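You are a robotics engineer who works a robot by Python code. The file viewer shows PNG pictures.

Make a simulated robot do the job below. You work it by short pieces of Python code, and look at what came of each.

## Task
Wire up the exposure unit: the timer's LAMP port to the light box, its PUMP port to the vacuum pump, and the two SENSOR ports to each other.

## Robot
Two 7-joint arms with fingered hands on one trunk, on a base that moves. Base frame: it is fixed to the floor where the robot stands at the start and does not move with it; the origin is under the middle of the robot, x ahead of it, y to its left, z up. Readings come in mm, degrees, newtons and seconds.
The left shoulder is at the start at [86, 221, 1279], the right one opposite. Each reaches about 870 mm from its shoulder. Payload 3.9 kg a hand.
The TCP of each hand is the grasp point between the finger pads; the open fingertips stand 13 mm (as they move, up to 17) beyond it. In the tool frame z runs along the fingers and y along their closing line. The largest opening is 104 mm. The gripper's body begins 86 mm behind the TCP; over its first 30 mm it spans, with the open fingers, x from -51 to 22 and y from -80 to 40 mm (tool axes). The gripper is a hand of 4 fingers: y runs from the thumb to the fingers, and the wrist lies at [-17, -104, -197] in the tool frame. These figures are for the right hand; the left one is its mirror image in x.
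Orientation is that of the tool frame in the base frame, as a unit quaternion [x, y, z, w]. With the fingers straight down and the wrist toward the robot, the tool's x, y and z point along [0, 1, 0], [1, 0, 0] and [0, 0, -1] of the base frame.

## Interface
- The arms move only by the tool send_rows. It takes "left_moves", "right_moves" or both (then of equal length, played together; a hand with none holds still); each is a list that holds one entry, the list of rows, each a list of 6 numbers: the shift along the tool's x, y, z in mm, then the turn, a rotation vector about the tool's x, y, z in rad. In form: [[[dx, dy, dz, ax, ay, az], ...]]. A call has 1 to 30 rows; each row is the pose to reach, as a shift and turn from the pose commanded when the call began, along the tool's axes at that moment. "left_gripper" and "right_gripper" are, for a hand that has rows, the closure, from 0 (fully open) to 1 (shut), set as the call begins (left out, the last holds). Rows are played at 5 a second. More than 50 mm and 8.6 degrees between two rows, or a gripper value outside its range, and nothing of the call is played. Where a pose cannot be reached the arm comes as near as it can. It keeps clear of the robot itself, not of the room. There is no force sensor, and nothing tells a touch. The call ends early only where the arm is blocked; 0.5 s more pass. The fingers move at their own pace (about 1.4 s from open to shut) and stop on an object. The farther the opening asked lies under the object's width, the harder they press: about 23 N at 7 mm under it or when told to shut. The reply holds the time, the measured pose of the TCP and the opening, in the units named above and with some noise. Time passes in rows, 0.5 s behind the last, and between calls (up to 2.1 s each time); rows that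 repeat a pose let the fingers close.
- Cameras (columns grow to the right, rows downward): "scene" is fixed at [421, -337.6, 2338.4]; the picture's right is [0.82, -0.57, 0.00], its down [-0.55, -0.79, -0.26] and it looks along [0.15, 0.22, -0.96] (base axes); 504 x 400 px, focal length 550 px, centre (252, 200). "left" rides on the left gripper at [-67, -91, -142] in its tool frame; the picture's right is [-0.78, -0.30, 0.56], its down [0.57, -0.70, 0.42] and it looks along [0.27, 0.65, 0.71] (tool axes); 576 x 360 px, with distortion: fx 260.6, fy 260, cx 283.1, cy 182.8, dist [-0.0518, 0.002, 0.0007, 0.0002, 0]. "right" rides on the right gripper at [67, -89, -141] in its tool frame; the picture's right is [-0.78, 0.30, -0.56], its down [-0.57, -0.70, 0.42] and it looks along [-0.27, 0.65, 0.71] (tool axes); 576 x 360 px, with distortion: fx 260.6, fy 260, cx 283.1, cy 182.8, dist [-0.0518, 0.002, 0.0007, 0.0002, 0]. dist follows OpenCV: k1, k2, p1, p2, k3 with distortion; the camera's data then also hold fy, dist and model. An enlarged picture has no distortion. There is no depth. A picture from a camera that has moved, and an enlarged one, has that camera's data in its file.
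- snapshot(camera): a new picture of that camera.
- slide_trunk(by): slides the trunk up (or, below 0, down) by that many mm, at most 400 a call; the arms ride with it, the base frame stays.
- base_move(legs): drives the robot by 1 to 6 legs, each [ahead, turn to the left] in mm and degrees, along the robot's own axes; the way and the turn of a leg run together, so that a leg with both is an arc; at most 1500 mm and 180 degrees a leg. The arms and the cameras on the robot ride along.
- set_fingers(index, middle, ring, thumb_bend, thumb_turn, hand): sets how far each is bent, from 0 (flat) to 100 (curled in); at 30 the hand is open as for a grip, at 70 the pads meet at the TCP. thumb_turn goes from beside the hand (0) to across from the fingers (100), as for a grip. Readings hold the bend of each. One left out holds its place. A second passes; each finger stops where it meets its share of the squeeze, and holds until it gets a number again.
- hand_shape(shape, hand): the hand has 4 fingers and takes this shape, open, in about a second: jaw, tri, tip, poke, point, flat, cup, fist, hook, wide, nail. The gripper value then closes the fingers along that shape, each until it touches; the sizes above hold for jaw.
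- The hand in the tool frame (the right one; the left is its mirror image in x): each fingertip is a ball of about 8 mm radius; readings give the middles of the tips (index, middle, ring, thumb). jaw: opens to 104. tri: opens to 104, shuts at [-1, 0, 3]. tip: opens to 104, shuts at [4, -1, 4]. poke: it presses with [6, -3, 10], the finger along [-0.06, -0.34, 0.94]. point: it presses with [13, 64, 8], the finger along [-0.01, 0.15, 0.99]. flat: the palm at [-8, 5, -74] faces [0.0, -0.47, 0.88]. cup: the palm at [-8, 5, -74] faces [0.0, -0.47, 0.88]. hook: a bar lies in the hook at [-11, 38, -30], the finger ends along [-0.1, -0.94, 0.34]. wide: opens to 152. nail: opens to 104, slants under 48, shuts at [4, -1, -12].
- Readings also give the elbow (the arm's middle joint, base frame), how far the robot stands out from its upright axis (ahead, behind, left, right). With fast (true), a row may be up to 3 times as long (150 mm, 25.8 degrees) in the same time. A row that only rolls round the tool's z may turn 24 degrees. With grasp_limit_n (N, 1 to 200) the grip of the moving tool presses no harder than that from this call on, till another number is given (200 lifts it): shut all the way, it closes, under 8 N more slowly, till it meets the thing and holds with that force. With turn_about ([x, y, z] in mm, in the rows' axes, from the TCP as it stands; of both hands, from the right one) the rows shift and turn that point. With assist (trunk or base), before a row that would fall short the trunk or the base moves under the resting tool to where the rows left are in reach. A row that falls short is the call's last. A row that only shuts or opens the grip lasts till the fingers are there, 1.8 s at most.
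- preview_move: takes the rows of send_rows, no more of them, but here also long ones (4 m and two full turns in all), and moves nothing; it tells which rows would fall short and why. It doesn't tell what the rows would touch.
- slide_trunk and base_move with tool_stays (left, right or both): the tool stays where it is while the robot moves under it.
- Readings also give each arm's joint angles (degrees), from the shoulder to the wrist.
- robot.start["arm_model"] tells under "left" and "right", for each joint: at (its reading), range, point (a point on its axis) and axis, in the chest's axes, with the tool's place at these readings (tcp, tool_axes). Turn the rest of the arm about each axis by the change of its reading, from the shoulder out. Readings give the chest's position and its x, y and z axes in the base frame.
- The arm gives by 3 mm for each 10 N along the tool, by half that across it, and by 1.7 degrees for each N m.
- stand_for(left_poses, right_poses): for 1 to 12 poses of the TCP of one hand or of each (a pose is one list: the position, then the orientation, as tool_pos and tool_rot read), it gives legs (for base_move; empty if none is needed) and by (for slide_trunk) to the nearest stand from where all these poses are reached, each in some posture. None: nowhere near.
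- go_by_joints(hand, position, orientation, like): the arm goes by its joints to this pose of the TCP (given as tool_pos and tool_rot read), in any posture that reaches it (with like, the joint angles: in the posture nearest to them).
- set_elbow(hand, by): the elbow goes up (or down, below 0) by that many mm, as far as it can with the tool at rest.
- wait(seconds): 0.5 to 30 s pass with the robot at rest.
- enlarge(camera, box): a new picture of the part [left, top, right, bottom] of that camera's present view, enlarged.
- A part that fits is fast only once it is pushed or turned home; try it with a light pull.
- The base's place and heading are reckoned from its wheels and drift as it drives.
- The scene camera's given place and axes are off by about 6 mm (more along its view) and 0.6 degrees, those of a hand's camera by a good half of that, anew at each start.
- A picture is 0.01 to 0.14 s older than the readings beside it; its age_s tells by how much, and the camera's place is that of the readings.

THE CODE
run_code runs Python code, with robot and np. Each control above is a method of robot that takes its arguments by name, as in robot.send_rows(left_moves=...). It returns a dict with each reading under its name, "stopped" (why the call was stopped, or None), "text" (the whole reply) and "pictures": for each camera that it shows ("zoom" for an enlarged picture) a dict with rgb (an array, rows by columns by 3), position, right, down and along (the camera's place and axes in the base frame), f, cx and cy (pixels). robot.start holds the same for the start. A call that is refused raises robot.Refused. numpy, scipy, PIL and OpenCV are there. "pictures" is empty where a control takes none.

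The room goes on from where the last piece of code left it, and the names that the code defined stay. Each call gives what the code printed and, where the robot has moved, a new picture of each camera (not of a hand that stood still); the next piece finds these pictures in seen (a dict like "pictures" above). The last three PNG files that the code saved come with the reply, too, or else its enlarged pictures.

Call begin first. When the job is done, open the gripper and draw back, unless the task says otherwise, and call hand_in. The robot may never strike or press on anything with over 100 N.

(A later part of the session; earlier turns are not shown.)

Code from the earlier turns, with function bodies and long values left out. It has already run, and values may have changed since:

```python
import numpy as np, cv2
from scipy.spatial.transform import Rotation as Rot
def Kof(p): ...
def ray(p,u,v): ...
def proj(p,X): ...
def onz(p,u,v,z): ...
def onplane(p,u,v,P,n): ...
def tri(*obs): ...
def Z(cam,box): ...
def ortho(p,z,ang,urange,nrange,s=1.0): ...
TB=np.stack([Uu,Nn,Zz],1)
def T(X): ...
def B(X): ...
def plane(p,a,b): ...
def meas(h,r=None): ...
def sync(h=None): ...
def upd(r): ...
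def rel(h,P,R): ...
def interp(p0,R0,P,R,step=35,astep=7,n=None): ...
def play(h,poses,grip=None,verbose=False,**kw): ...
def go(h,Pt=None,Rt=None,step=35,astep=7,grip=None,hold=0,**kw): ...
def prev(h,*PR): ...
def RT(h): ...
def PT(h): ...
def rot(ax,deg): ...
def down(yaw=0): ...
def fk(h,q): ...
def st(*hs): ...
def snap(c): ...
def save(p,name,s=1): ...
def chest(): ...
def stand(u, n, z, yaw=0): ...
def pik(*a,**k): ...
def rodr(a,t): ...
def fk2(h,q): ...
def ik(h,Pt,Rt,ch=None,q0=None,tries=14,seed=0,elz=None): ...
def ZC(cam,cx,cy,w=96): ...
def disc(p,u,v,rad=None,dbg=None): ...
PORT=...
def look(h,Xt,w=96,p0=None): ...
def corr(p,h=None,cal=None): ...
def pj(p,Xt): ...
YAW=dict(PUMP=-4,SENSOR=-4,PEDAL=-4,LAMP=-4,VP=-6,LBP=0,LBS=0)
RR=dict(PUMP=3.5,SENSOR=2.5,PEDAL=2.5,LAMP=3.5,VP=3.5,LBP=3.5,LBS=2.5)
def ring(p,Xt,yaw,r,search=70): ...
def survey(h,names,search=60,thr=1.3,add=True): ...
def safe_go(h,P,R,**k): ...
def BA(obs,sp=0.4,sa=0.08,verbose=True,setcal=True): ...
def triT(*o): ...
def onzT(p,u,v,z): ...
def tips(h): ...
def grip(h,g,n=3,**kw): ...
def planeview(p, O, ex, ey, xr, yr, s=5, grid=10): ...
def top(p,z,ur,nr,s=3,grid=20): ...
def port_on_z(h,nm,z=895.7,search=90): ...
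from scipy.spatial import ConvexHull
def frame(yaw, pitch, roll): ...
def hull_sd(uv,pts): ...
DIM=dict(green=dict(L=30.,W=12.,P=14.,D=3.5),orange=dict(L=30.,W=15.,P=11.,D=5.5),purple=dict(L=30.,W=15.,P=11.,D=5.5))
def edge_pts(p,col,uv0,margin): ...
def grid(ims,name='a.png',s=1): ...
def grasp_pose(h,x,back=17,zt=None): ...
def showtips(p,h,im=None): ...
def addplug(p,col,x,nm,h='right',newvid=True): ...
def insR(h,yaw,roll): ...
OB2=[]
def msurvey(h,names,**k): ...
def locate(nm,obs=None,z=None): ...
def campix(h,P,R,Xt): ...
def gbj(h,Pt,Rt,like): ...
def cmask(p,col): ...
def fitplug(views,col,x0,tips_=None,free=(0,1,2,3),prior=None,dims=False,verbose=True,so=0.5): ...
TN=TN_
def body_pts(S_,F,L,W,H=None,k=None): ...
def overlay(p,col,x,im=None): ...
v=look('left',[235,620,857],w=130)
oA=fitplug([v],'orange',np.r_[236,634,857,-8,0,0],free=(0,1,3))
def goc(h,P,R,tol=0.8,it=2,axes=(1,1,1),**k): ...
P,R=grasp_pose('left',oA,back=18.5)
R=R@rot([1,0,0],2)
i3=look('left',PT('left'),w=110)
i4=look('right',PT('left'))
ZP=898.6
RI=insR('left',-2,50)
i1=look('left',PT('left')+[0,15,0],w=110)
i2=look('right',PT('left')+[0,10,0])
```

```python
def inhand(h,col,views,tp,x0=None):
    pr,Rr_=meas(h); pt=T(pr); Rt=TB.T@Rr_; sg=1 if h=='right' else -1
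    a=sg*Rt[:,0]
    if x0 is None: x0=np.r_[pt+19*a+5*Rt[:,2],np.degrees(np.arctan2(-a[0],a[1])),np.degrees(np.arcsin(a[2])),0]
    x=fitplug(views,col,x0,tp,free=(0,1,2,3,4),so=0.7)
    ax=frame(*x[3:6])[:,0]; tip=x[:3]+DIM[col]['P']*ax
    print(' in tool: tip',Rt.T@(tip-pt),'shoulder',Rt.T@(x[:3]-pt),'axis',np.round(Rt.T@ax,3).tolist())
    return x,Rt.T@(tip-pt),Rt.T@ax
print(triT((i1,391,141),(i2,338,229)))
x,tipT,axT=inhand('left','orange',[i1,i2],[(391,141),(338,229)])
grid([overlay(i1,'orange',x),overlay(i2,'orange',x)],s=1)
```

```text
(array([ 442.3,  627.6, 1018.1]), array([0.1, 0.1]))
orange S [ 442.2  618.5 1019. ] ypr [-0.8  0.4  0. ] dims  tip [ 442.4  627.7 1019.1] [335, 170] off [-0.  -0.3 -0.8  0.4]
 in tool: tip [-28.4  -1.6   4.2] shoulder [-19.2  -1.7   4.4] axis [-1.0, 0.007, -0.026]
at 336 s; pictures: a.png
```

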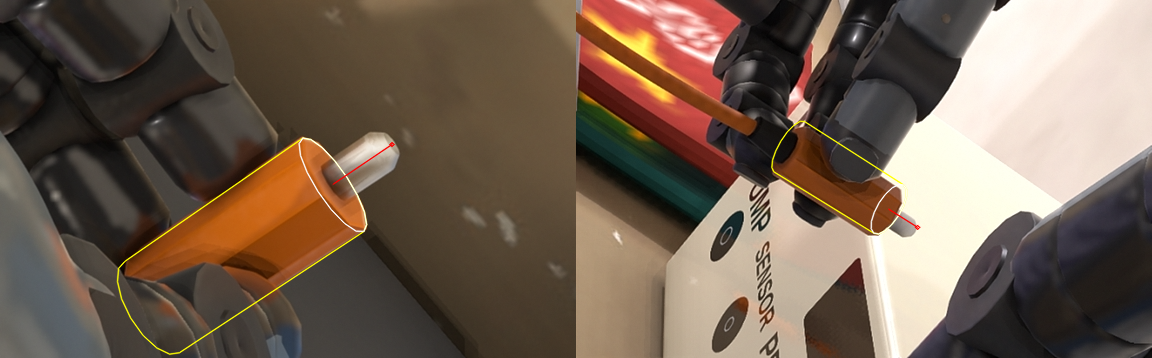

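```python
print(onzT([o for o in OB2 if o['nm']=='LAMP'][-1]['p'],*[o for o in OB2 if o['nm']=='LAMP'][-1]['uv'],ZP))
PORT['LAMP']=np.array([438.2,661.0,ZP])
def alignR(h,yaw,roll,axT,lean=0):
    R=insR(h,yaw,roll); sg=1 if h=='right' else -1
    want=np.array([sg*np.cos(np.radians(lean)),0,np.sin(np.radians(lean))])  # tool direction that shall point into the port
    ex=np.array([sg,0,0.]); d=axT/np.linalg.norm(axT)+(want-ex); d/=np.linalg.norm(d)
    v=np.cross(d,ex); return R@Rot.from_rotvec(v/np.linalg.norm(v)*np.arcsin(np.linalg.norm(v))).as_matrix()
def nrm(nm): return frame(YAW[nm],0,0)[:,0]
def tcp_for(nm,R,tipT,gap,d=(0,0,0)): return PORT[nm]-gap*nrm(nm)+np.array(d)-R@tipT
RI=alignR('left',-2,50,axT,lean=2.5); print(np.round(RI@axT,3).tolist())
P=tcp_for('LAMP',RI,tipT,6); print(P, prev('left',(P+[0,0,110],RI),(P,RI),(P+[0,20,0],RI)).split('\n')[0])
go('left',P+[0,0,110],RI); go('left',P+[0,0,30],RI,step=20); goc('left',P,RI,step=8,hold=1); st('left'); tips('left')
i1=look('left',PT('left')+[0,15,0],w=110); i2=look('right',PORT['LAMP']-[0,8,0])
grid([i1,i2]); save(i2,'b.png',2)
```

```text
[435.6 660.1 898.6]
[0.001, 1.0, 0.028]
[433.  626.7 899.6] every row is in reach
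left tcp [431.8 627.  900.7] err [-1.7 -0.1 -0.2] aerr 0.2 w 7.4 elbow [ 104.3  393.2 1209.3] wrist [ 347.8  609.2 1105.9] q [70.4, 15.9, -79.7, 46.2, -88.8, 62.6, -53.0]
chest [ 325.1   34.4 1292.3] t 341.4
tri 7.4 [68.0, 68.0, 100.0, 66.0, 100.0] [[-8.6, 9.7, 3.8], [10.8, 10.0, 4.1], [30.0, -4.1, -64.1], [0.2, -14.3, 3.1]]
at 342 s; pictures: scene, left, a.png, b.png
```

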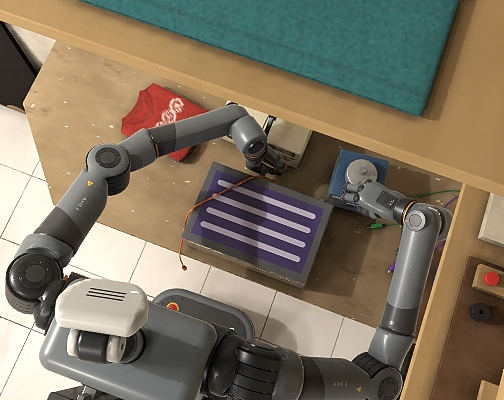

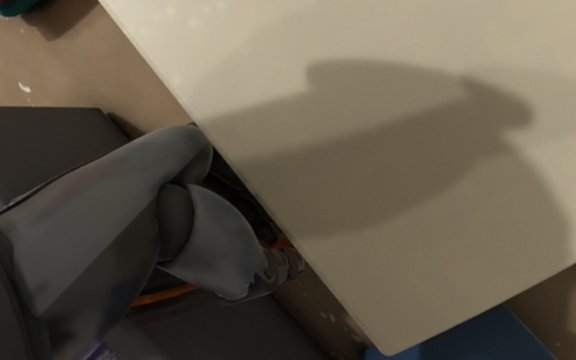

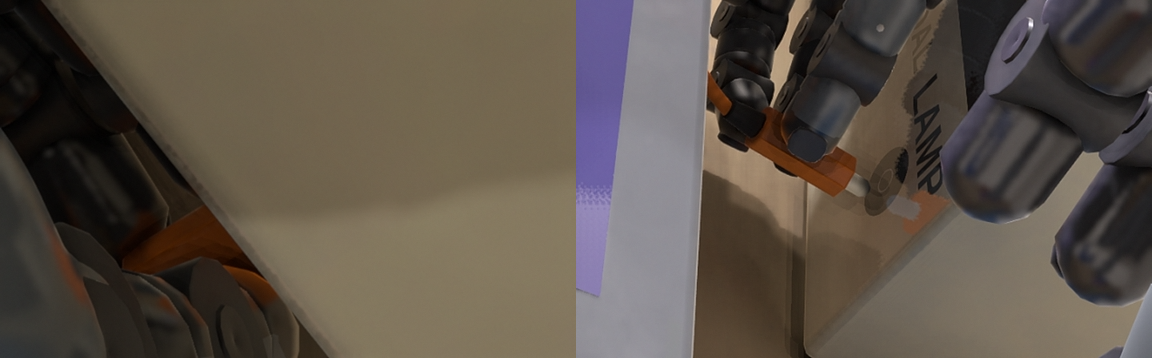

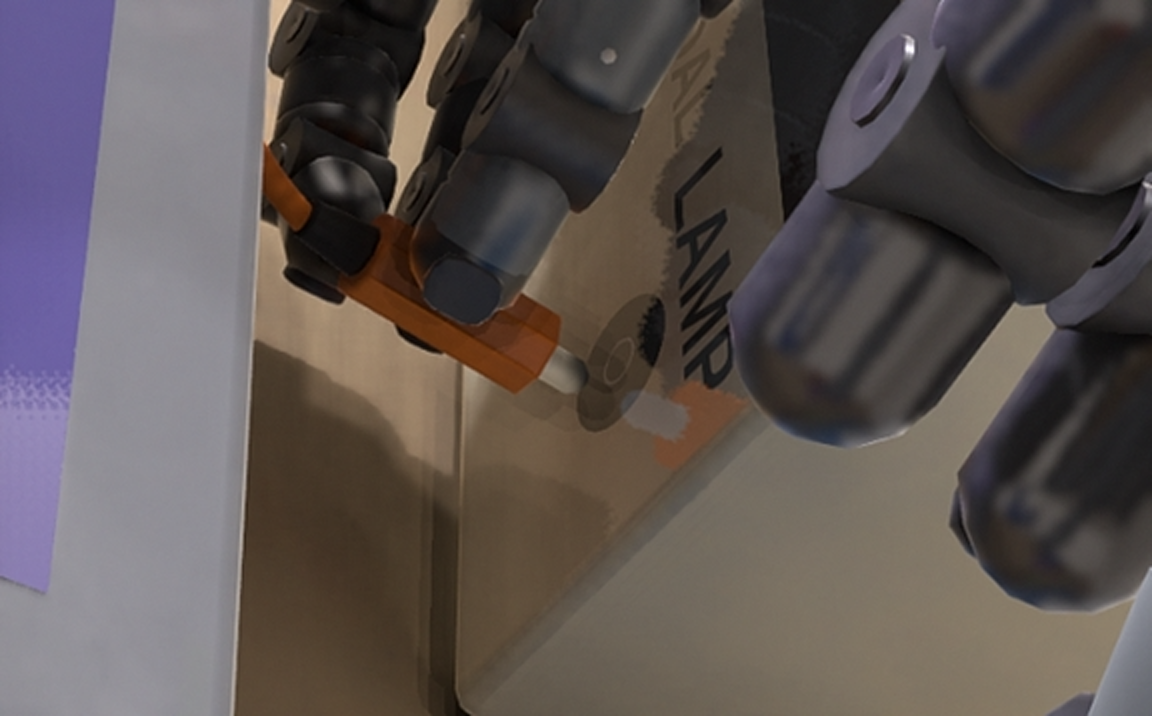

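```python
def onface(p,nm,u,v): return T(onplane(corr(p),u,v,B(PORT[nm]),B(nrm(nm))))
pc=onface(i2,'LAMP',310,180); ft=onface(i2,'LAMP',302,196.5); print(pc,ft,ft-pc)
pr,Rr_=meas('left'); pt=T(pr); Rt=TB.T@Rr_
exp=pt+Rt@tipT; print('expected tip',exp,pj(i2,exp),'port',pj(i2,PORT['LAMP']))
x=fitplug([i2,i1],'orange',np.r_[exp-9.2*nrm('LAMP'),0,0,0],[(292,190),None],free=(0,1,2,3,4),so=0.7)
ax=frame(*x[3:6])[:,0]; tip=x[:3]+9.2*ax; print('tool',Rt.T@(tip-pt),np.round(Rt.T@ax,3).tolist())
grid([overlay(i1,'orange',x),overlay(i2,'orange',x)])
print(np.round(Rt,2))
```

```text
[434.  661.1 897.6] [437.4 661.  893.5] [ 3.4 -0.1 -4.1]
expected tip [436.9 655.2 899.8] [298.3 175. ] port [312.3 188. ]
orange S [440.6 645.2 898.2] ypr [-7.3 -1.8  0. ] dims  tip [441.7 654.3 897.9] [150, 209] off [-0.1  0.1 -0.1 -0.1]
tool [-27.6  -3.3   9.1] [-0.994, -0.026, 0.108]
[[-0.  -0.6  0.8]
 [-1.   0.  -0. ]
 [-0.  -0.8 -0.6]]
at 342 s; pictures: a.png
```

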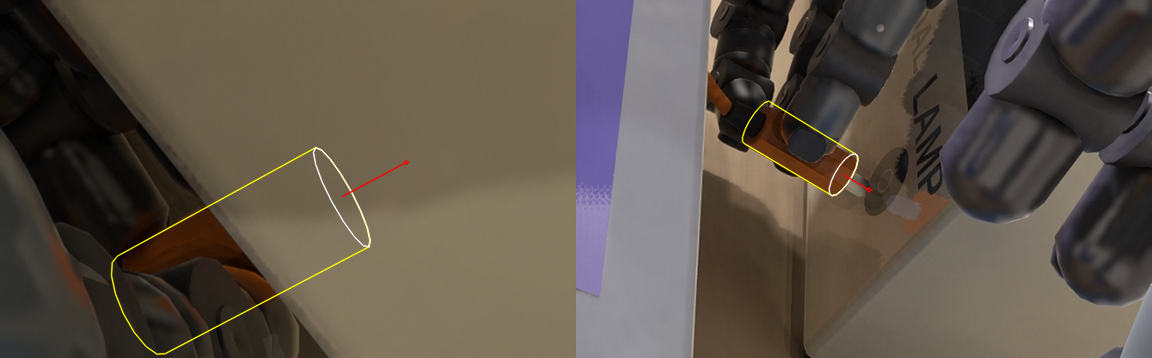

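```python
tipT=np.array([-27.6,-3.3,9.1]); axT=np.array([-0.994,-0.026,0.108])
def move_tip(h,d,R=None,step=2,hold=1,**k):
    R=RT(h) if R is None else R
    tp=PT(h)+RT(h)@tipT+np.array(d,float); go(h,tp-R@tipT,R,step=step,astep=3,hold=hold,**k)
RI=alignR('left',-2,50,axT,lean=0)
move_tip('left',[-3.2,3,3.9],RI); st('left'); tips('left')
def facezoom(p,nm,s=4,w=144):
    u,v=pj(p,PORT[nm]); x0=int(np.clip(u-w*0.6,0,576-w)); y0=int(np.clip(v-w*0.35,0,358-int(w*0.7)))
    im=cv2.resize(p['rgb'][y0:y0+int(w*0.7),x0:x0+w],None,fx=8,fy=8,interpolation=cv2.INTER_CUBIC).astype(np.float32)
    im=np.clip((im/max(np.percentile(im,99),1))**0.8*255,0,255).astype(np.uint8)
    for x in range((x0//10+1)*10,x0+w,10): a=int((x-x0+.5)*8); cv2.line(im,(a,0),(a,8),(255,255,0),1); cv2.putText(im,str(x),(a+2,20),0,0.45,(255,255,0),1)
    for y in range((y0//10+1)*10,y0+int(w*.7),10): a=int((y-y0+.5)*8); cv2.line(im,(0,a),(8,a),(255,255,0),1); cv2.putText(im,str(y),(10,a+5),0,0.45,(255,255,0),1)
    r=ring(p,PORT[nm],YAW[nm],RR[nm],20); print('ring',np.round(r,1),'origin',x0,y0)
    global FZ; FZ=(p,x0,y0)
    if r[2]>1.5:
        c=onface(p,nm,r[0],r[1]); a=(pj(p,[c-20*nrm(nm),c]@np.eye(3)) if False else np.array([pj(p,c-22*nrm(nm)),pj(p,c)]))
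        a=((a-[x0,y0]+.5)*8).astype(int); cv2.line(im,tuple(a[0]),tuple(a[1]),(0,255,0),1,cv2.LINE_AA)
        for g in range(0,21,2): cv2.circle(im,tuple(((pj(p,c-g*nrm(nm))-[x0,y0]+.5)*8).astype(int)),3,(0,255,0),-1)
    return im
i2=look('right',PORT['LAMP']-[0,8,0]); save(facezoom(i2,'LAMP'),'a.png')
```

```text
left tcp [432.1 627.4 903.1] err [-0.7 -1.8 -0.8] aerr 0.3 w 7.4 elbow [  95.4  393.7 1211.7] wrist [ 350.6  595.2 1108.6] q [71.0, 17.9, -81.0, 51.2, -91.6, 60.2, -43.6]
chest [ 324.9   34.2 1292.3] t 342.2
tri 7.4 [68.0, 68.0, 100.0, 66.0, 100.0] [[-8.6, 9.7, 3.8], [10.8, 10.0, 4.1], [30.0, -4.1, -64.1], [0.2, -14.3, 3.1]]
ring [309.1 180.7   2.5   3.4] origin 225 138
at 342 s; pictures: scene, left, a.png
```

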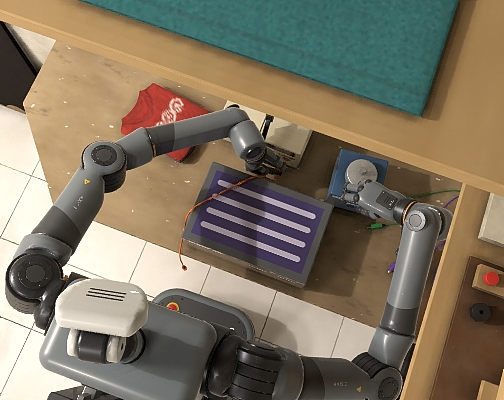

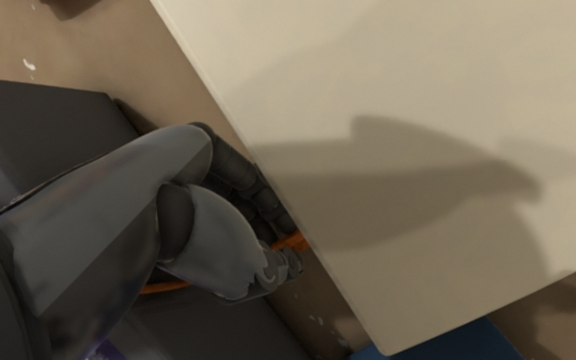

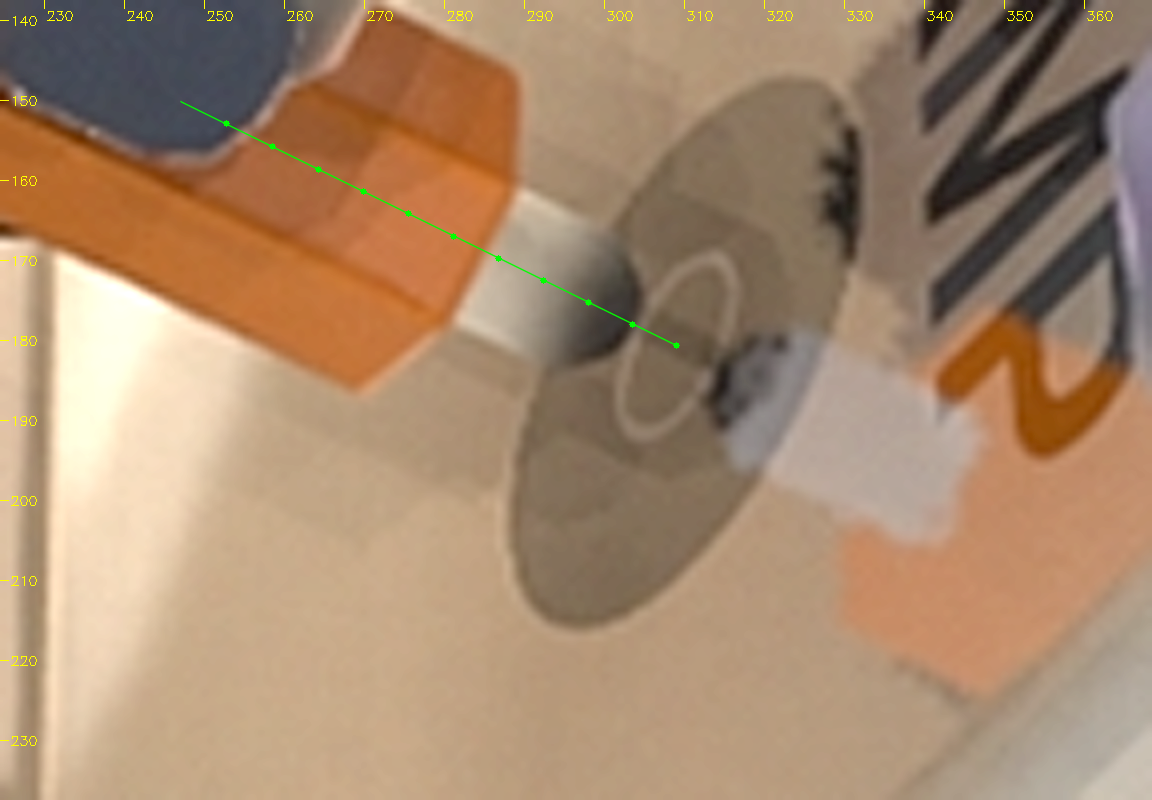

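```python
move_tip('left',7*nrm('LAMP'),step=1.5); st('left'); tips('left')
i2=look('right',PORT['LAMP']-[0,8,0]); save(facezoom(i2,'LAMP',w=160),'a.png',0.7); save(i2,'b.png',1.5)
```

```text
left tcp [431.  634.7 904.1] err [-2.1 -1.5  0.2] aerr 0.4 w 7.5 elbow [ 101.2  389.9 1212.5] wrist [ 350.3  601.4 1109.5] q [71.1, 16.8, -80.6, 48.5, -90.9, 60.6, -45.6]
chest [ 325.1   32.6 1293. ] t 343.7
tri 7.5 [69.0, 68.0, 100.0, 66.0, 100.0] [[-8.6, 9.7, 3.8], [10.8, 10.0, 4.1], [30.0, -4.1, -64.1], [0.5, -14.0, 2.9]]
ring [304.2 188.1   1.1   3.5] origin 216 135
at 344 s; pictures: scene, left, a.png, b.png
```

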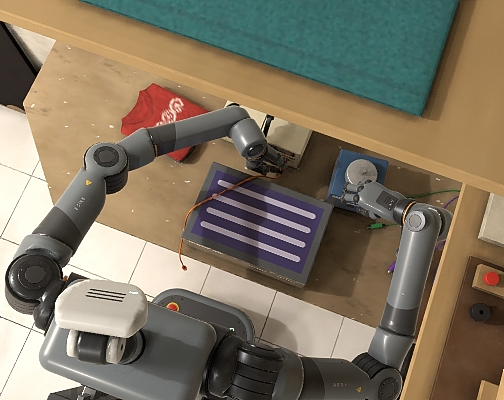

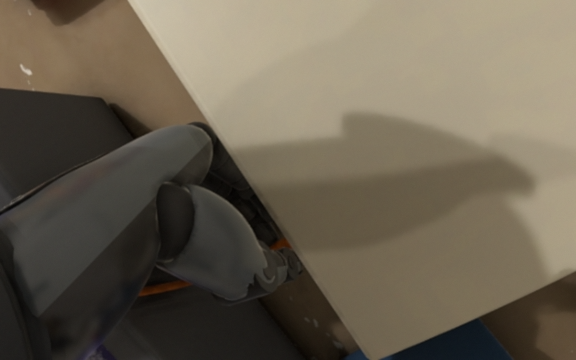

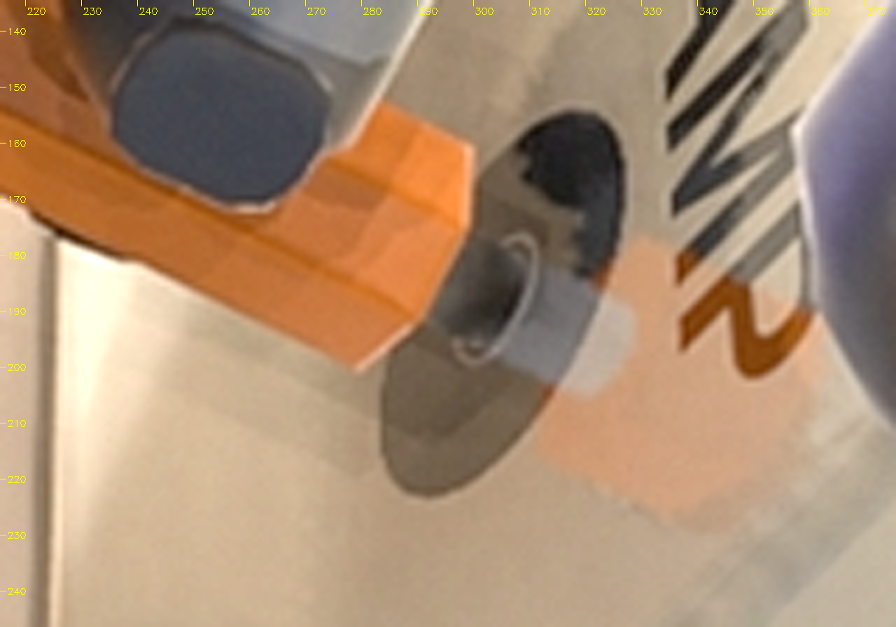

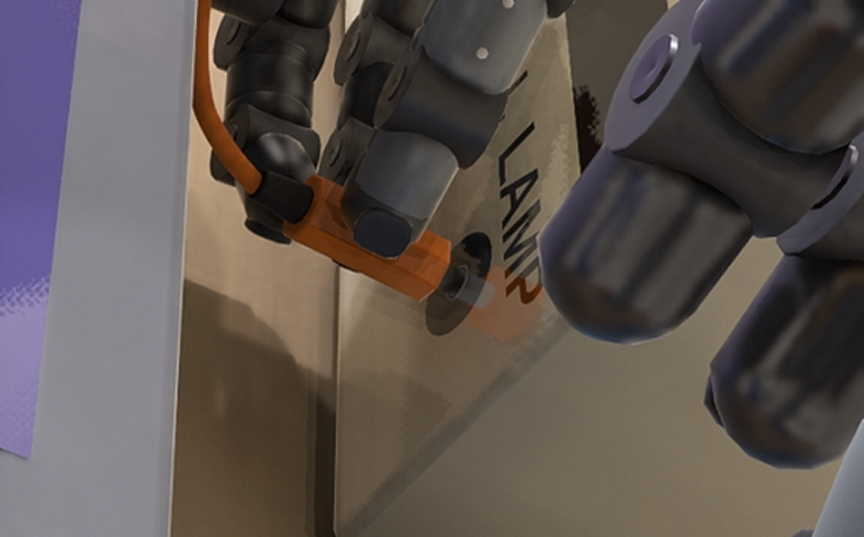

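```python
move_tip('left',6*nrm('LAMP'),step=1.2,grip=1.0,grasp_limit_n=13); st('left'); tips('left')
i2=look('right',PORT['LAMP']-[0,8,0]); save(facezoom(i2,'LAMP',w=160),'a.png',0.7); save(i2,'b.png',1.5)
```

```text
left tcp [431.5 637.4 903.6] err [-1.9 -4.8 -0.3] aerr 0.5 w 7.0 elbow [ 105.2  395.8 1212.6] wrist [ 351.4  605.6 1110. ] q [71.2, 15.6, -80.3, 46.1, -90.3, 60.9, -47.2]
chest [ 324.9   31.3 1293.5] t 345.2
tri 7.0 [69.0, 69.0, 100.0, 66.0, 100.0] [[-8.6, 9.7, 3.8], [10.8, 10.0, 4.1], [30.0, -4.1, -64.1], [0.5, -14.0, 2.9]]
ring [307.  187.9   1.1   3.5] origin 214 132
at 345 s; pictures: scene, left, a.png, b.png
```

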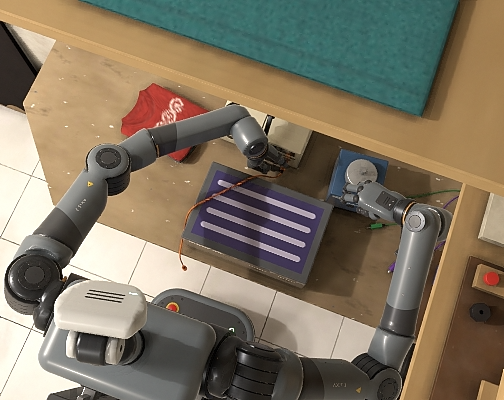

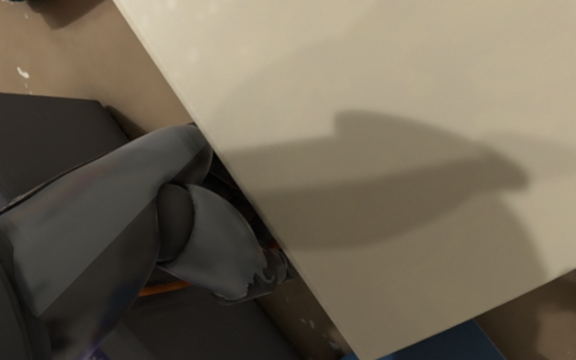

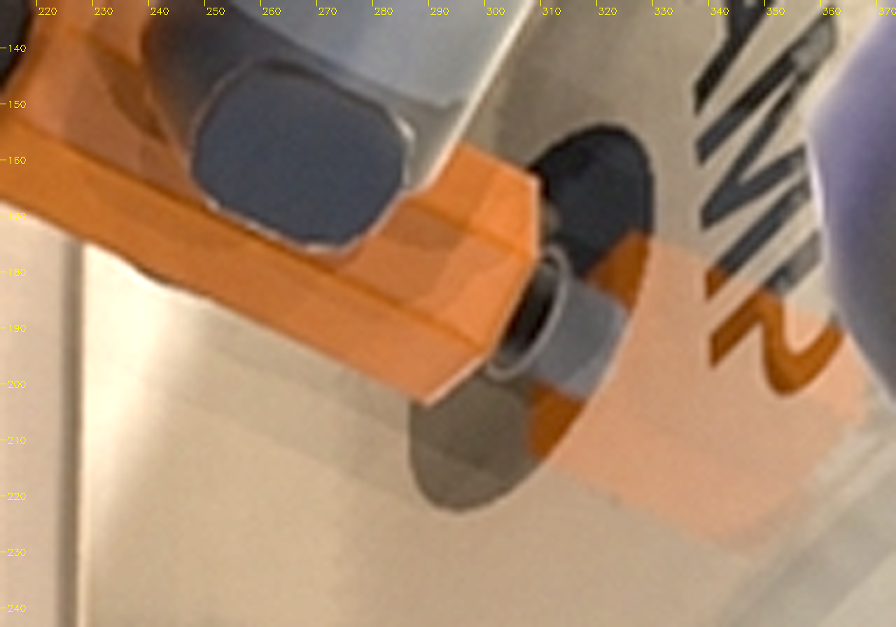

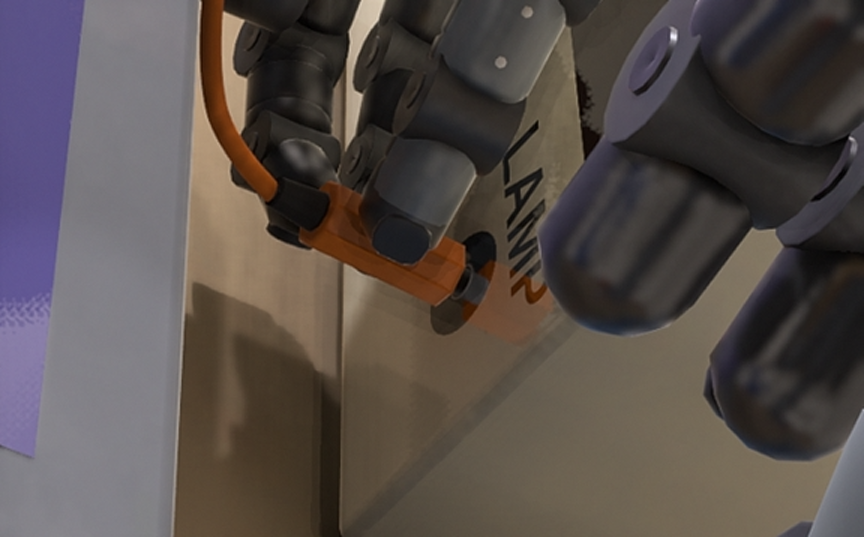

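```python
move_tip('left',-2.5*nrm('LAMP')); st('left')
RHd=rot('u',20)@down(60); Ph=np.array([452,742,983.])
print(prev('right',([600,640,1060],RHd),(Ph+[0,0,50],RHd),(Ph,RHd)).split('\n')[0], campix('right',Ph,RHd,PORT['LAMP']))
```

```text
left tcp [431.4 637.5 903.5] err [-1.8 -2.1 -0.4] aerr 0.4 w 6.9 elbow [ 104.6  393.7 1212.3] wrist [ 351.2  604.5 1109.1] q [71.1, 16.1, -80.4, 47.0, -90.5, 60.7, -46.6]
chest [ 325.6   32.2 1293.1] t 345.9
every row is in reach (array([ 93., 230.]), array([ 496.,  597., 1081.]))
at 346 s; pictures: scene
```

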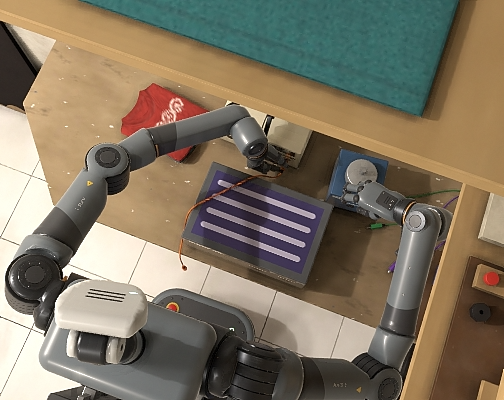

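```python
go('right',[600,640,1065],RHd,grip=0.9); go('right',Ph+[0,0,50],RHd); st('right')
go('right',Ph+[0,0,6],RHd,step=8,hold=1); st('right')
go('right',Ph+[0,0,-5],RHd,step=2,hold=1); st(); tips('right')
i2=look('right',PORT['LAMP']-[0,8,0],w=130); save(i2,'b.png',1.5)
```

```text
right tcp [ 451.7  740.3 1033.3] err [-0.3 -1.7  0.3] aerr 0.2 w 11.2 elbow [ 686.8  319.7 1138.8] wrist [ 549.8  637.1 1205.5] q [39.6, 39.0, -30.0, 90.5, 58.8, -55.6, -29.5]
chest [ 325.3   32.4 1292.6] t 352.1
right tcp [452.  741.7 989.3] err [ 0.  -0.3  0.3] aerr 0.3 w 11.3 elbow [ 681.5  312.3 1125.5] wrist [ 550.   638.5 1162. ] q [37.5, 37.1, -31.7, 86.9, 58.0, -51.3, -32.5]
chest [ 324.8   32.6 1292.6] t 353.7
left tcp [432.  636.6 905.2] err [-1.2 -3.1  1.3] aerr 0.4 w 6.1 elbow [ 104.6  393.7 1212.3] wrist [ 350.3  603.7 1109.6] q [71.2, 16.0, -80.4, 46.8, -90.6, 60.6, -46.6]
right tcp [451.9 740.7 989. ] err [-0.1 -1.3 11. ] aerr 0.7 w 11.5 elbow [ 678.6  312.6 1125.2] wrist [ 548.5  635.9 1159.8] q [37.3, 36.9, -31.9, 86.8, 57.3, -50.8, -32.5]
chest [ 324.3   30.5 1292. ] t 355.6
tri 11.5 [66.0, 66.0, 95.0, 65.0, 100.0] [[8.0, 13.8, 4.3], [-11.1, 12.9, 3.5], [-29.8, -6.6, -54.2], [-2.1, -12.4, 1.7]]
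at 356 s; pictures: scene, right, b.png
```

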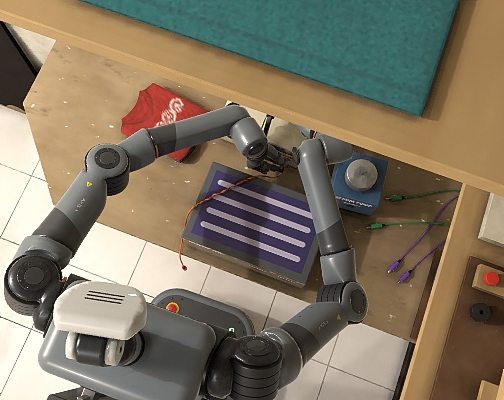

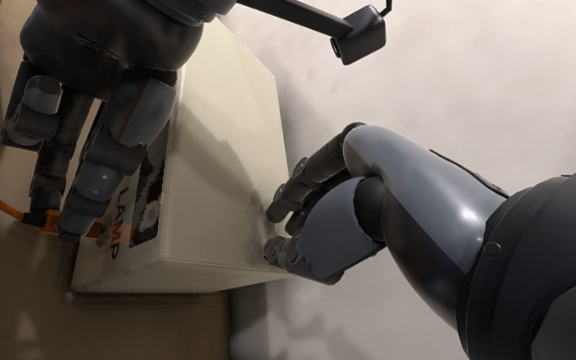

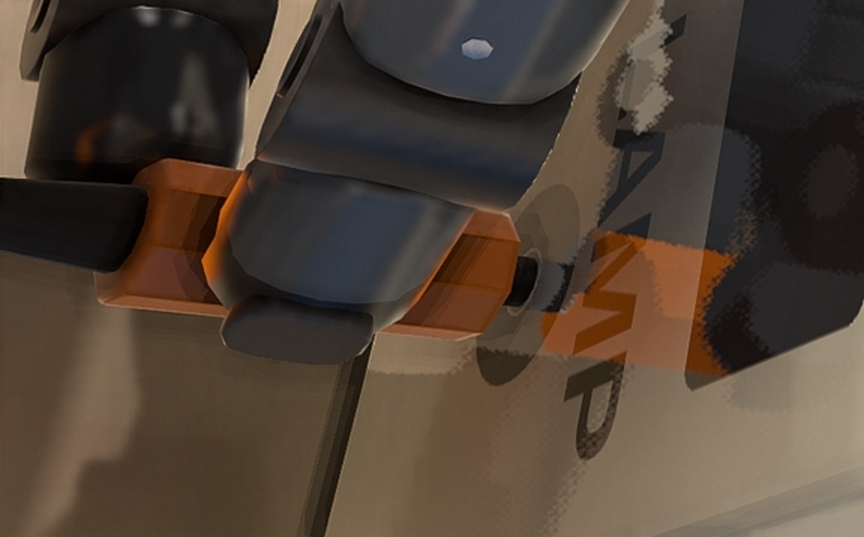

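```python
go('right',Ph+[0,0,-1.5],RHd,step=2)
move_tip('left',6*nrm('LAMP'),step=1.2); st(); tips('left')
i2=look('right',PORT['LAMP']-[0,8,0],w=130); save(i2,'b.png',1.5); save(look('right',[420,650,940],w=220),'a.png',1.5)
```

```text
left tcp [430.1 639.2 905.3] err [-3.3 -6.5  1.4] aerr 0.6 w 6.0 elbow [ 107.5  392.4 1211. ] wrist [ 348.9  608.6 1109.8] q [71.2, 15.4, -80.1, 45.3, -90.2, 61.0, -47.8]
right tcp [451.3 742.3 989.9] err [-0.7  0.3  8.4] aerr 0.8 w 11.7 elbow [ 677.2  314.4 1126.1] wrist [ 548.5  638.4 1161.7] q [37.6, 36.9, -31.8, 86.5, 57.7, -50.7, -32.9]
chest [ 323.7   31.3 1292.5] t 357.7
tri 6.0 [69.0, 68.0, 100.0, 66.0, 100.0] [[-8.6, 8.8, 4.8], [10.3, 10.1, 4.1], [30.0, -4.1, -64.1], [0.4, -13.2, 3.0]]
at 358 s; pictures: scene, b.png, a.png
```

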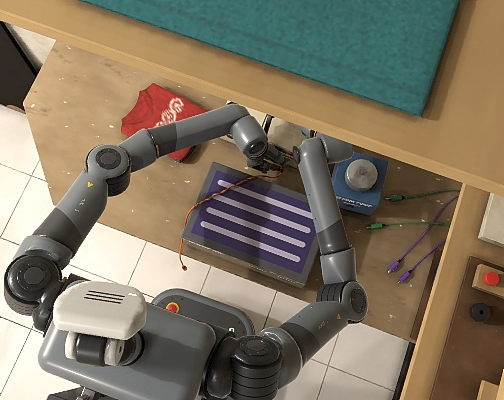

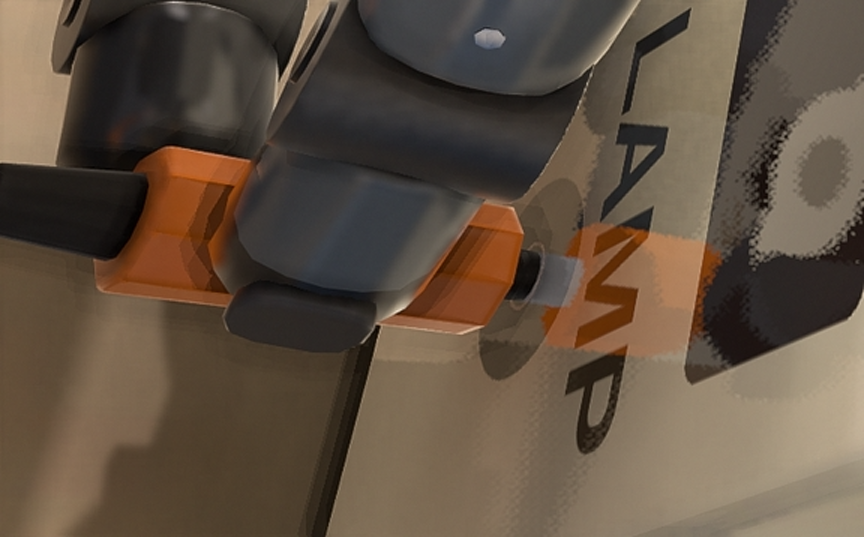

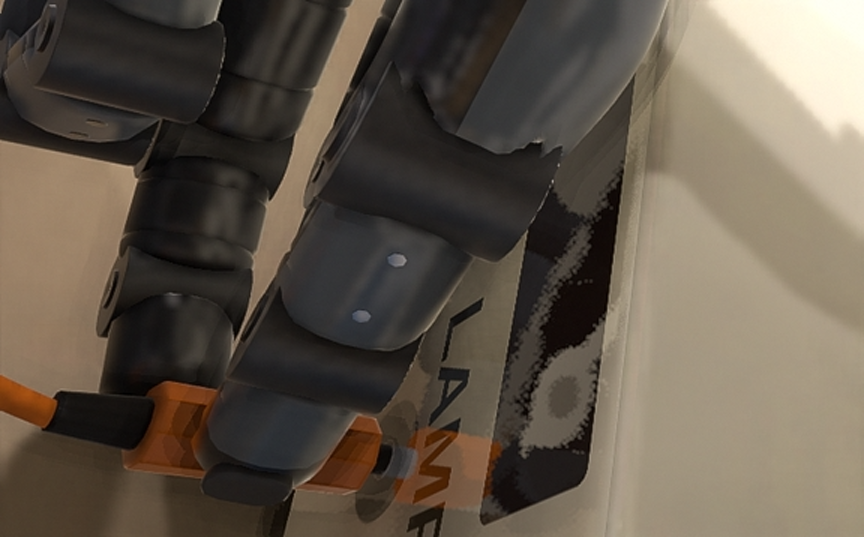

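```python
move_tip('left',-4.5*nrm('LAMP')+[-1,0,0.5]); st('left')
grip('left',0.76,n=5); st('left'); tips('left')
go('left',PT('left')-14*RT('left')[:,2]-8*nrm('LAMP'),step=4,hold=1); st('left')
i2=look('right',PORT['LAMP']-[0,14,0],w=130); save(i2,'b.png',2)
```

```text
left tcp [430.3 638.6 905.4] err [-2.  -2.6  1. ] aerr 0.4 w 6.1 elbow [ 104.1  392.8 1212.1] wrist [ 350.1  605.8 1109.4] q [71.2, 15.9, -80.3, 46.4, -90.4, 60.7, -47.0]
chest [ 324.9   31.2 1292. ] t 358.6
left tcp [430.3 640.8 904. ] err [-2.  -0.4 -0.4] aerr 0.4 w 24.5 elbow [ 106.   389.4 1208.7] wrist [ 349.4  608.5 1108.2] q [71.2, 15.6, -80.2, 45.7, -90.4, 60.7, -47.4]
chest [ 324.4   32.4 1291.6] t 361.4
tri 24.5 [60.0, 60.0, 95.0, 60.0, 100.0] [[-8.5, 20.5, 3.4], [11.0, 21.7, 4.2], [29.1, -7.1, -54.1], [0.0, -21.2, 2.9]]
left tcp [419.  632.  913.5] err [-2.4 -0.   0.1] aerr 0.3 w 24.5 elbow [  82.8  396.3 1214.1] wrist [ 337.5  599.5 1118. ] q [71.3, 20.2, -80.5, 52.8, -91.0, 61.0, -44.3]
chest [ 324.3   32.7 1291.6] t 363.0
at 363 s; pictures: scene, left, b.png
```

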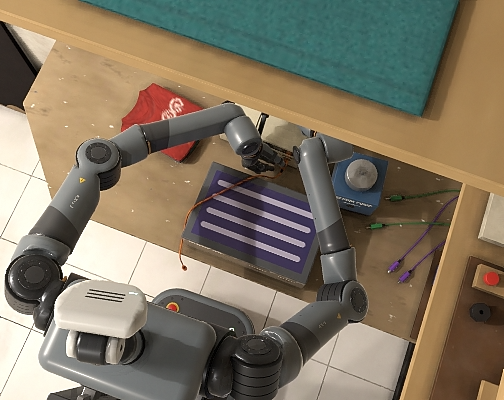

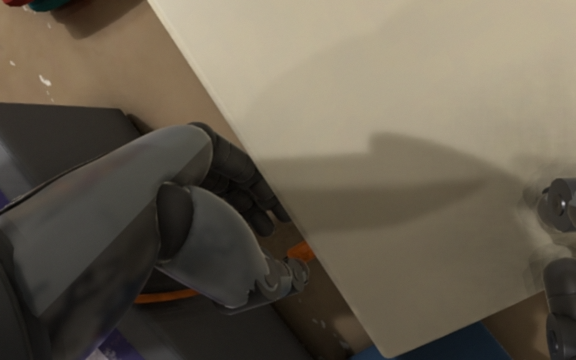

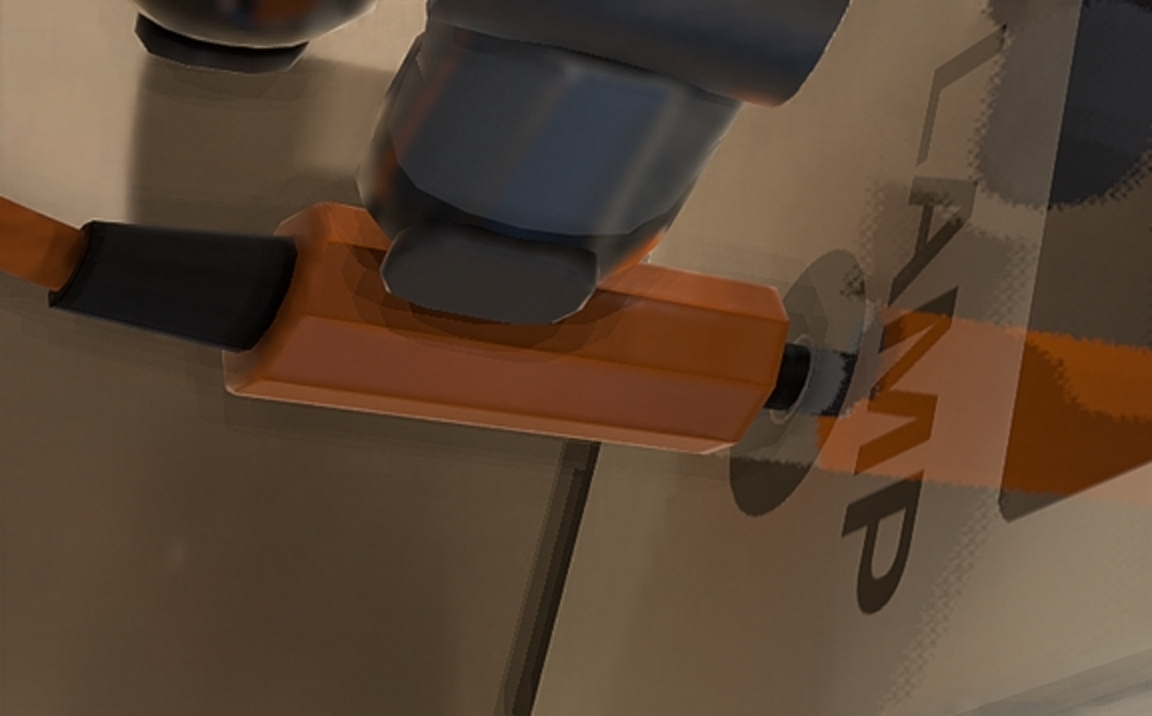

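```python
def seat(p,nm,col,uv=None,g0=2):
    if uv is None:
        r=ring(p,PORT[nm],YAW[nm],RR[nm],25); uv=r[:2]; print('ring',np.round(r,1))
    c=onzT(p,*uv,PORT[nm][2]); a=nrm(nm)
    x=fitplug([p],col,np.r_[c-g0*a,YAW[nm],0,0],free=(0,1),verbose=False)
    d=x[:3]-c; print('port',c,'gap %.1f lateral %.1f'%(-d@a,d[0]*a[1]-d[1]*a[0])); return c,x
c,x=seat(i2,'LAMP','orange',(397,189)); save(overlay(i2,'orange',x),'a.png',1.5)
print(tipT,PT('left'),T(meas('left')[0]))
```

```text
port [438.7 660.7 898.6] gap 3.6 lateral 0.1
[-27.6  -3.3   9.1] [421.3 632.  913.4] [419.  632.  913.5]
at 363 s; pictures: a.png
```

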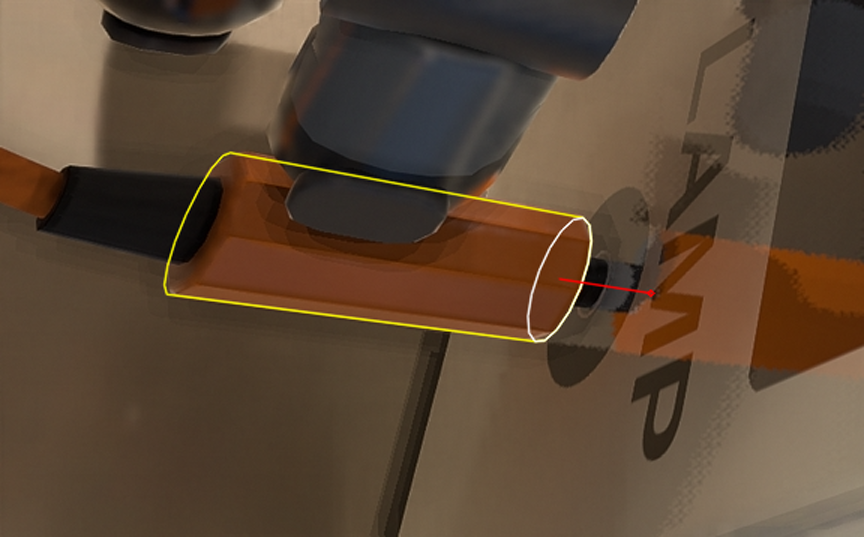

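```python
PORT['LAMP']=np.array([438.7,661.0,899.])
RI=insR('left',-2,50)@rot([0,1,0],5); print(np.round(RI.T@nrm('LAMP'),3).tolist())
if (RI.T@nrm('LAMP'))[2]<0: RI=insR('left',-2,50)@rot([0,1,0],-5)
print(np.round(RI.T@nrm('LAMP'),3).tolist())
a=nrm('LAMP'); C=PORT['LAMP']-(3.5+21)*a
P=C-RI@np.array([0,-1.2,3.0]); print(P)
goc('left',P,RI,step=3,hold=1); st('left')
grip('left',1.0,n=5,grasp_limit_n=200); st('left'); tips('left')
i1=look('right',PORT['LAMP']-[0,14,0],w=130)
go('left',PT('left')+7*a,step=1,hold=1); st(); tips('left')
i2=look('right',PORT['LAMP']-[0,14,0],w=130); grid([i1,i2])
```

```text
[-0.996, 0.0, -0.087]
[-0.996, 0.0, 0.087]
[434.8 636.4 900. ]
left tcp [434.4 636.2 899.8] err [-1.7 -1.6 -0.8] aerr 0.2 w 24.5 elbow [ 109.2  393.4 1207.4] wrist [ 352.   605.6 1104.3] q [70.9, 15.2, -80.4, 45.7, -90.4, 60.3, -48.8]
chest [ 324.3   32.4 1291.6] t 365.8
left tcp [434.6 636.2 899.8] err [-1.5 -1.7 -0.8] aerr 0.3 w 5.6 elbow [ 109.2  393.4 1207.4] wrist [ 352.2  605.4 1104.5] q [70.9, 15.2, -80.4, 45.7, -90.4, 60.3, -48.8]
chest [ 324.5   32.2 1291.6] t 368.1
tri 5.6 [69.0, 70.0, 100.0, 64.0, 100.0] [[-8.3, 9.0, 4.5], [11.0, 8.0, 4.4], [30.1, -5.5, -63.3], [0.0, -14.8, 1.9]]
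left tcp [434.4 638.9 898.2] err [-1.9 -6.  -2.4] aerr 0.6 w 6.3 elbow [ 112.5  392.8 1206.7] wrist [ 352.7  607.9 1104. ] q [70.9, 14.0, -80.1, 43.2, -89.8, 60.8, -50.6]
right tcp [450.1 740.2 989.5] err [-1.9 -1.8  8. ] aerr 0.8 w 11.6 elbow [ 678.9  318.2 1127.4] wrist [ 549.6  636.  1160.5] q [37.5, 36.9, -31.8, 86.5, 57.7, -50.8, -32.8]
chest [ 324.6   29.2 1292. ] t 369.8
tri 6.3 [70.0, 70.0, 100.0, 63.0, 100.0] [[-7.1, 9.4, 4.6], [11.0, 8.0, 4.4], [30.3, -4.0, -64.1], [1.7, -14.7, 2.4]]
at 370 s; pictures: scene, left, a.png
```

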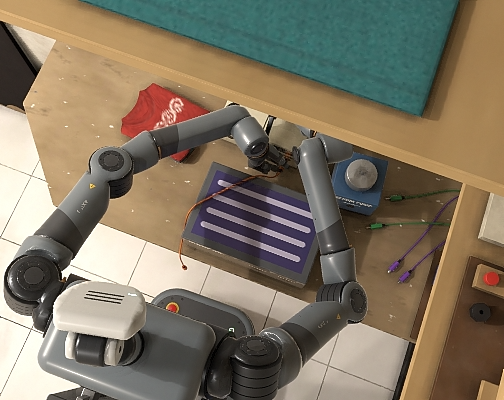

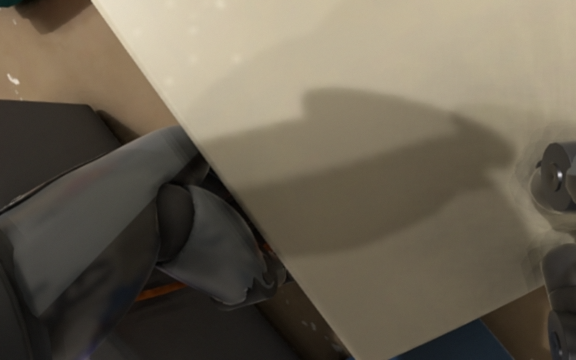

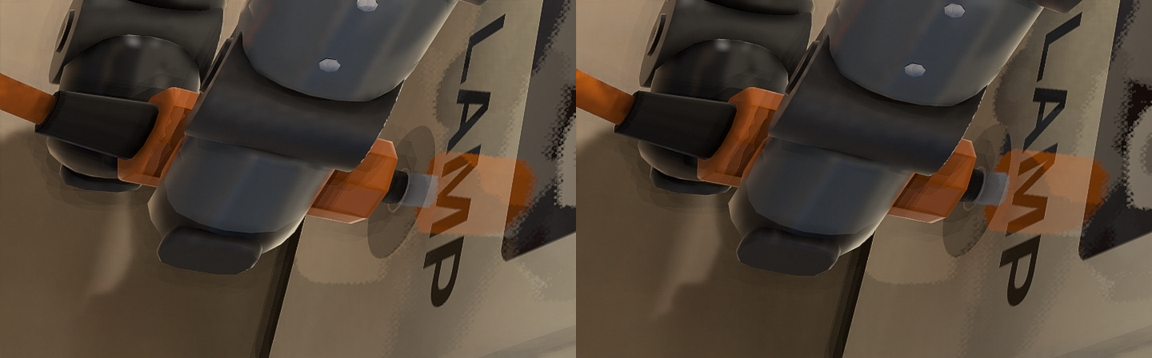

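```python
go('left',PT('left')-5*a,step=2); grip('left',0.78,n=5); st('left')
C=PORT['LAMP']-(3.5+16.5)*a
P=C-RI@np.array([0,-2.0,3.5]); print(P)
goc('left',P,RI,step=3,hold=1); st('left')
i0=look('right',PORT['LAMP']-[0,14,0],w=130)
grip('left',1.0,n=7,grasp_limit_n=5); st('left'); tips('left')
i1=look('right',PORT['LAMP']-[0,14,0],w=130)
go('left',PT('left')-3.5*a,step=1,hold=1); st('left'); tips('left')
i2=look('right',PORT['LAMP']-[0,14,0],w=130); grid([i0,i1,i2])
```

```text
left tcp [434.  639.5 899.1] err [-2.2 -0.3 -1.5] aerr 0.3 w 23.7 elbow [ 110.2  392.3 1207.8] wrist [ 353.6  608.3 1103.7] q [70.9, 14.4, -80.2, 44.1, -90.1, 60.4, -49.7]
chest [ 325.3   31.9 1291.9] t 373.1
[434.  640.8 899.7]
left tcp [433.6 640.3 900.4] err [-1.7 -1.4 -0.5] aerr 0.3 w 23.8 elbow [ 109.9  391.6 1209. ] wrist [ 350.3  609.7 1105.6] q [70.9, 14.7, -80.1, 44.2, -90.0, 60.5, -49.9]
chest [ 324.2   32.  1292.9] t 374.8
left tcp [433.  641.7 899.9] err [-2.4  0.  -1. ] aerr 0.3 w 8.5 elbow [ 112.2  388.9 1209.2] wrist [ 349.8  610.9 1104.9] q [70.9, 14.5, -80.1, 43.7, -90.0, 60.5, -50.1]
chest [ 324.    32.2 1292.9] t 377.1
tri 8.5 [68.0, 70.0, 100.0, 62.0, 100.0] [[-7.8, 9.3, 4.3], [10.4, 8.0, 3.5], [29.8, -6.4, -62.1], [-0.1, -18.4, 2.6]]
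left tcp [433.2 638.4 899. ] err [-2.   0.2 -1.9] aerr 0.2 w 8.6 elbow [ 109.7  392.3 1208.2] wrist [ 350.3  606.2 1105. ] q [70.9, 15.1, -80.3, 45.2, -90.3, 60.2, -49.1]
chest [ 323.7   31.4 1292.5] t 378.2
tri 8.6 [68.0, 70.0, 100.0, 62.0, 100.0] [[-7.8, 9.3, 4.3], [10.4, 8.0, 3.5], [29.8, -6.4, -62.1], [-0.9, -18.7, 2.8]]
at 378 s; pictures: scene, a.png
```

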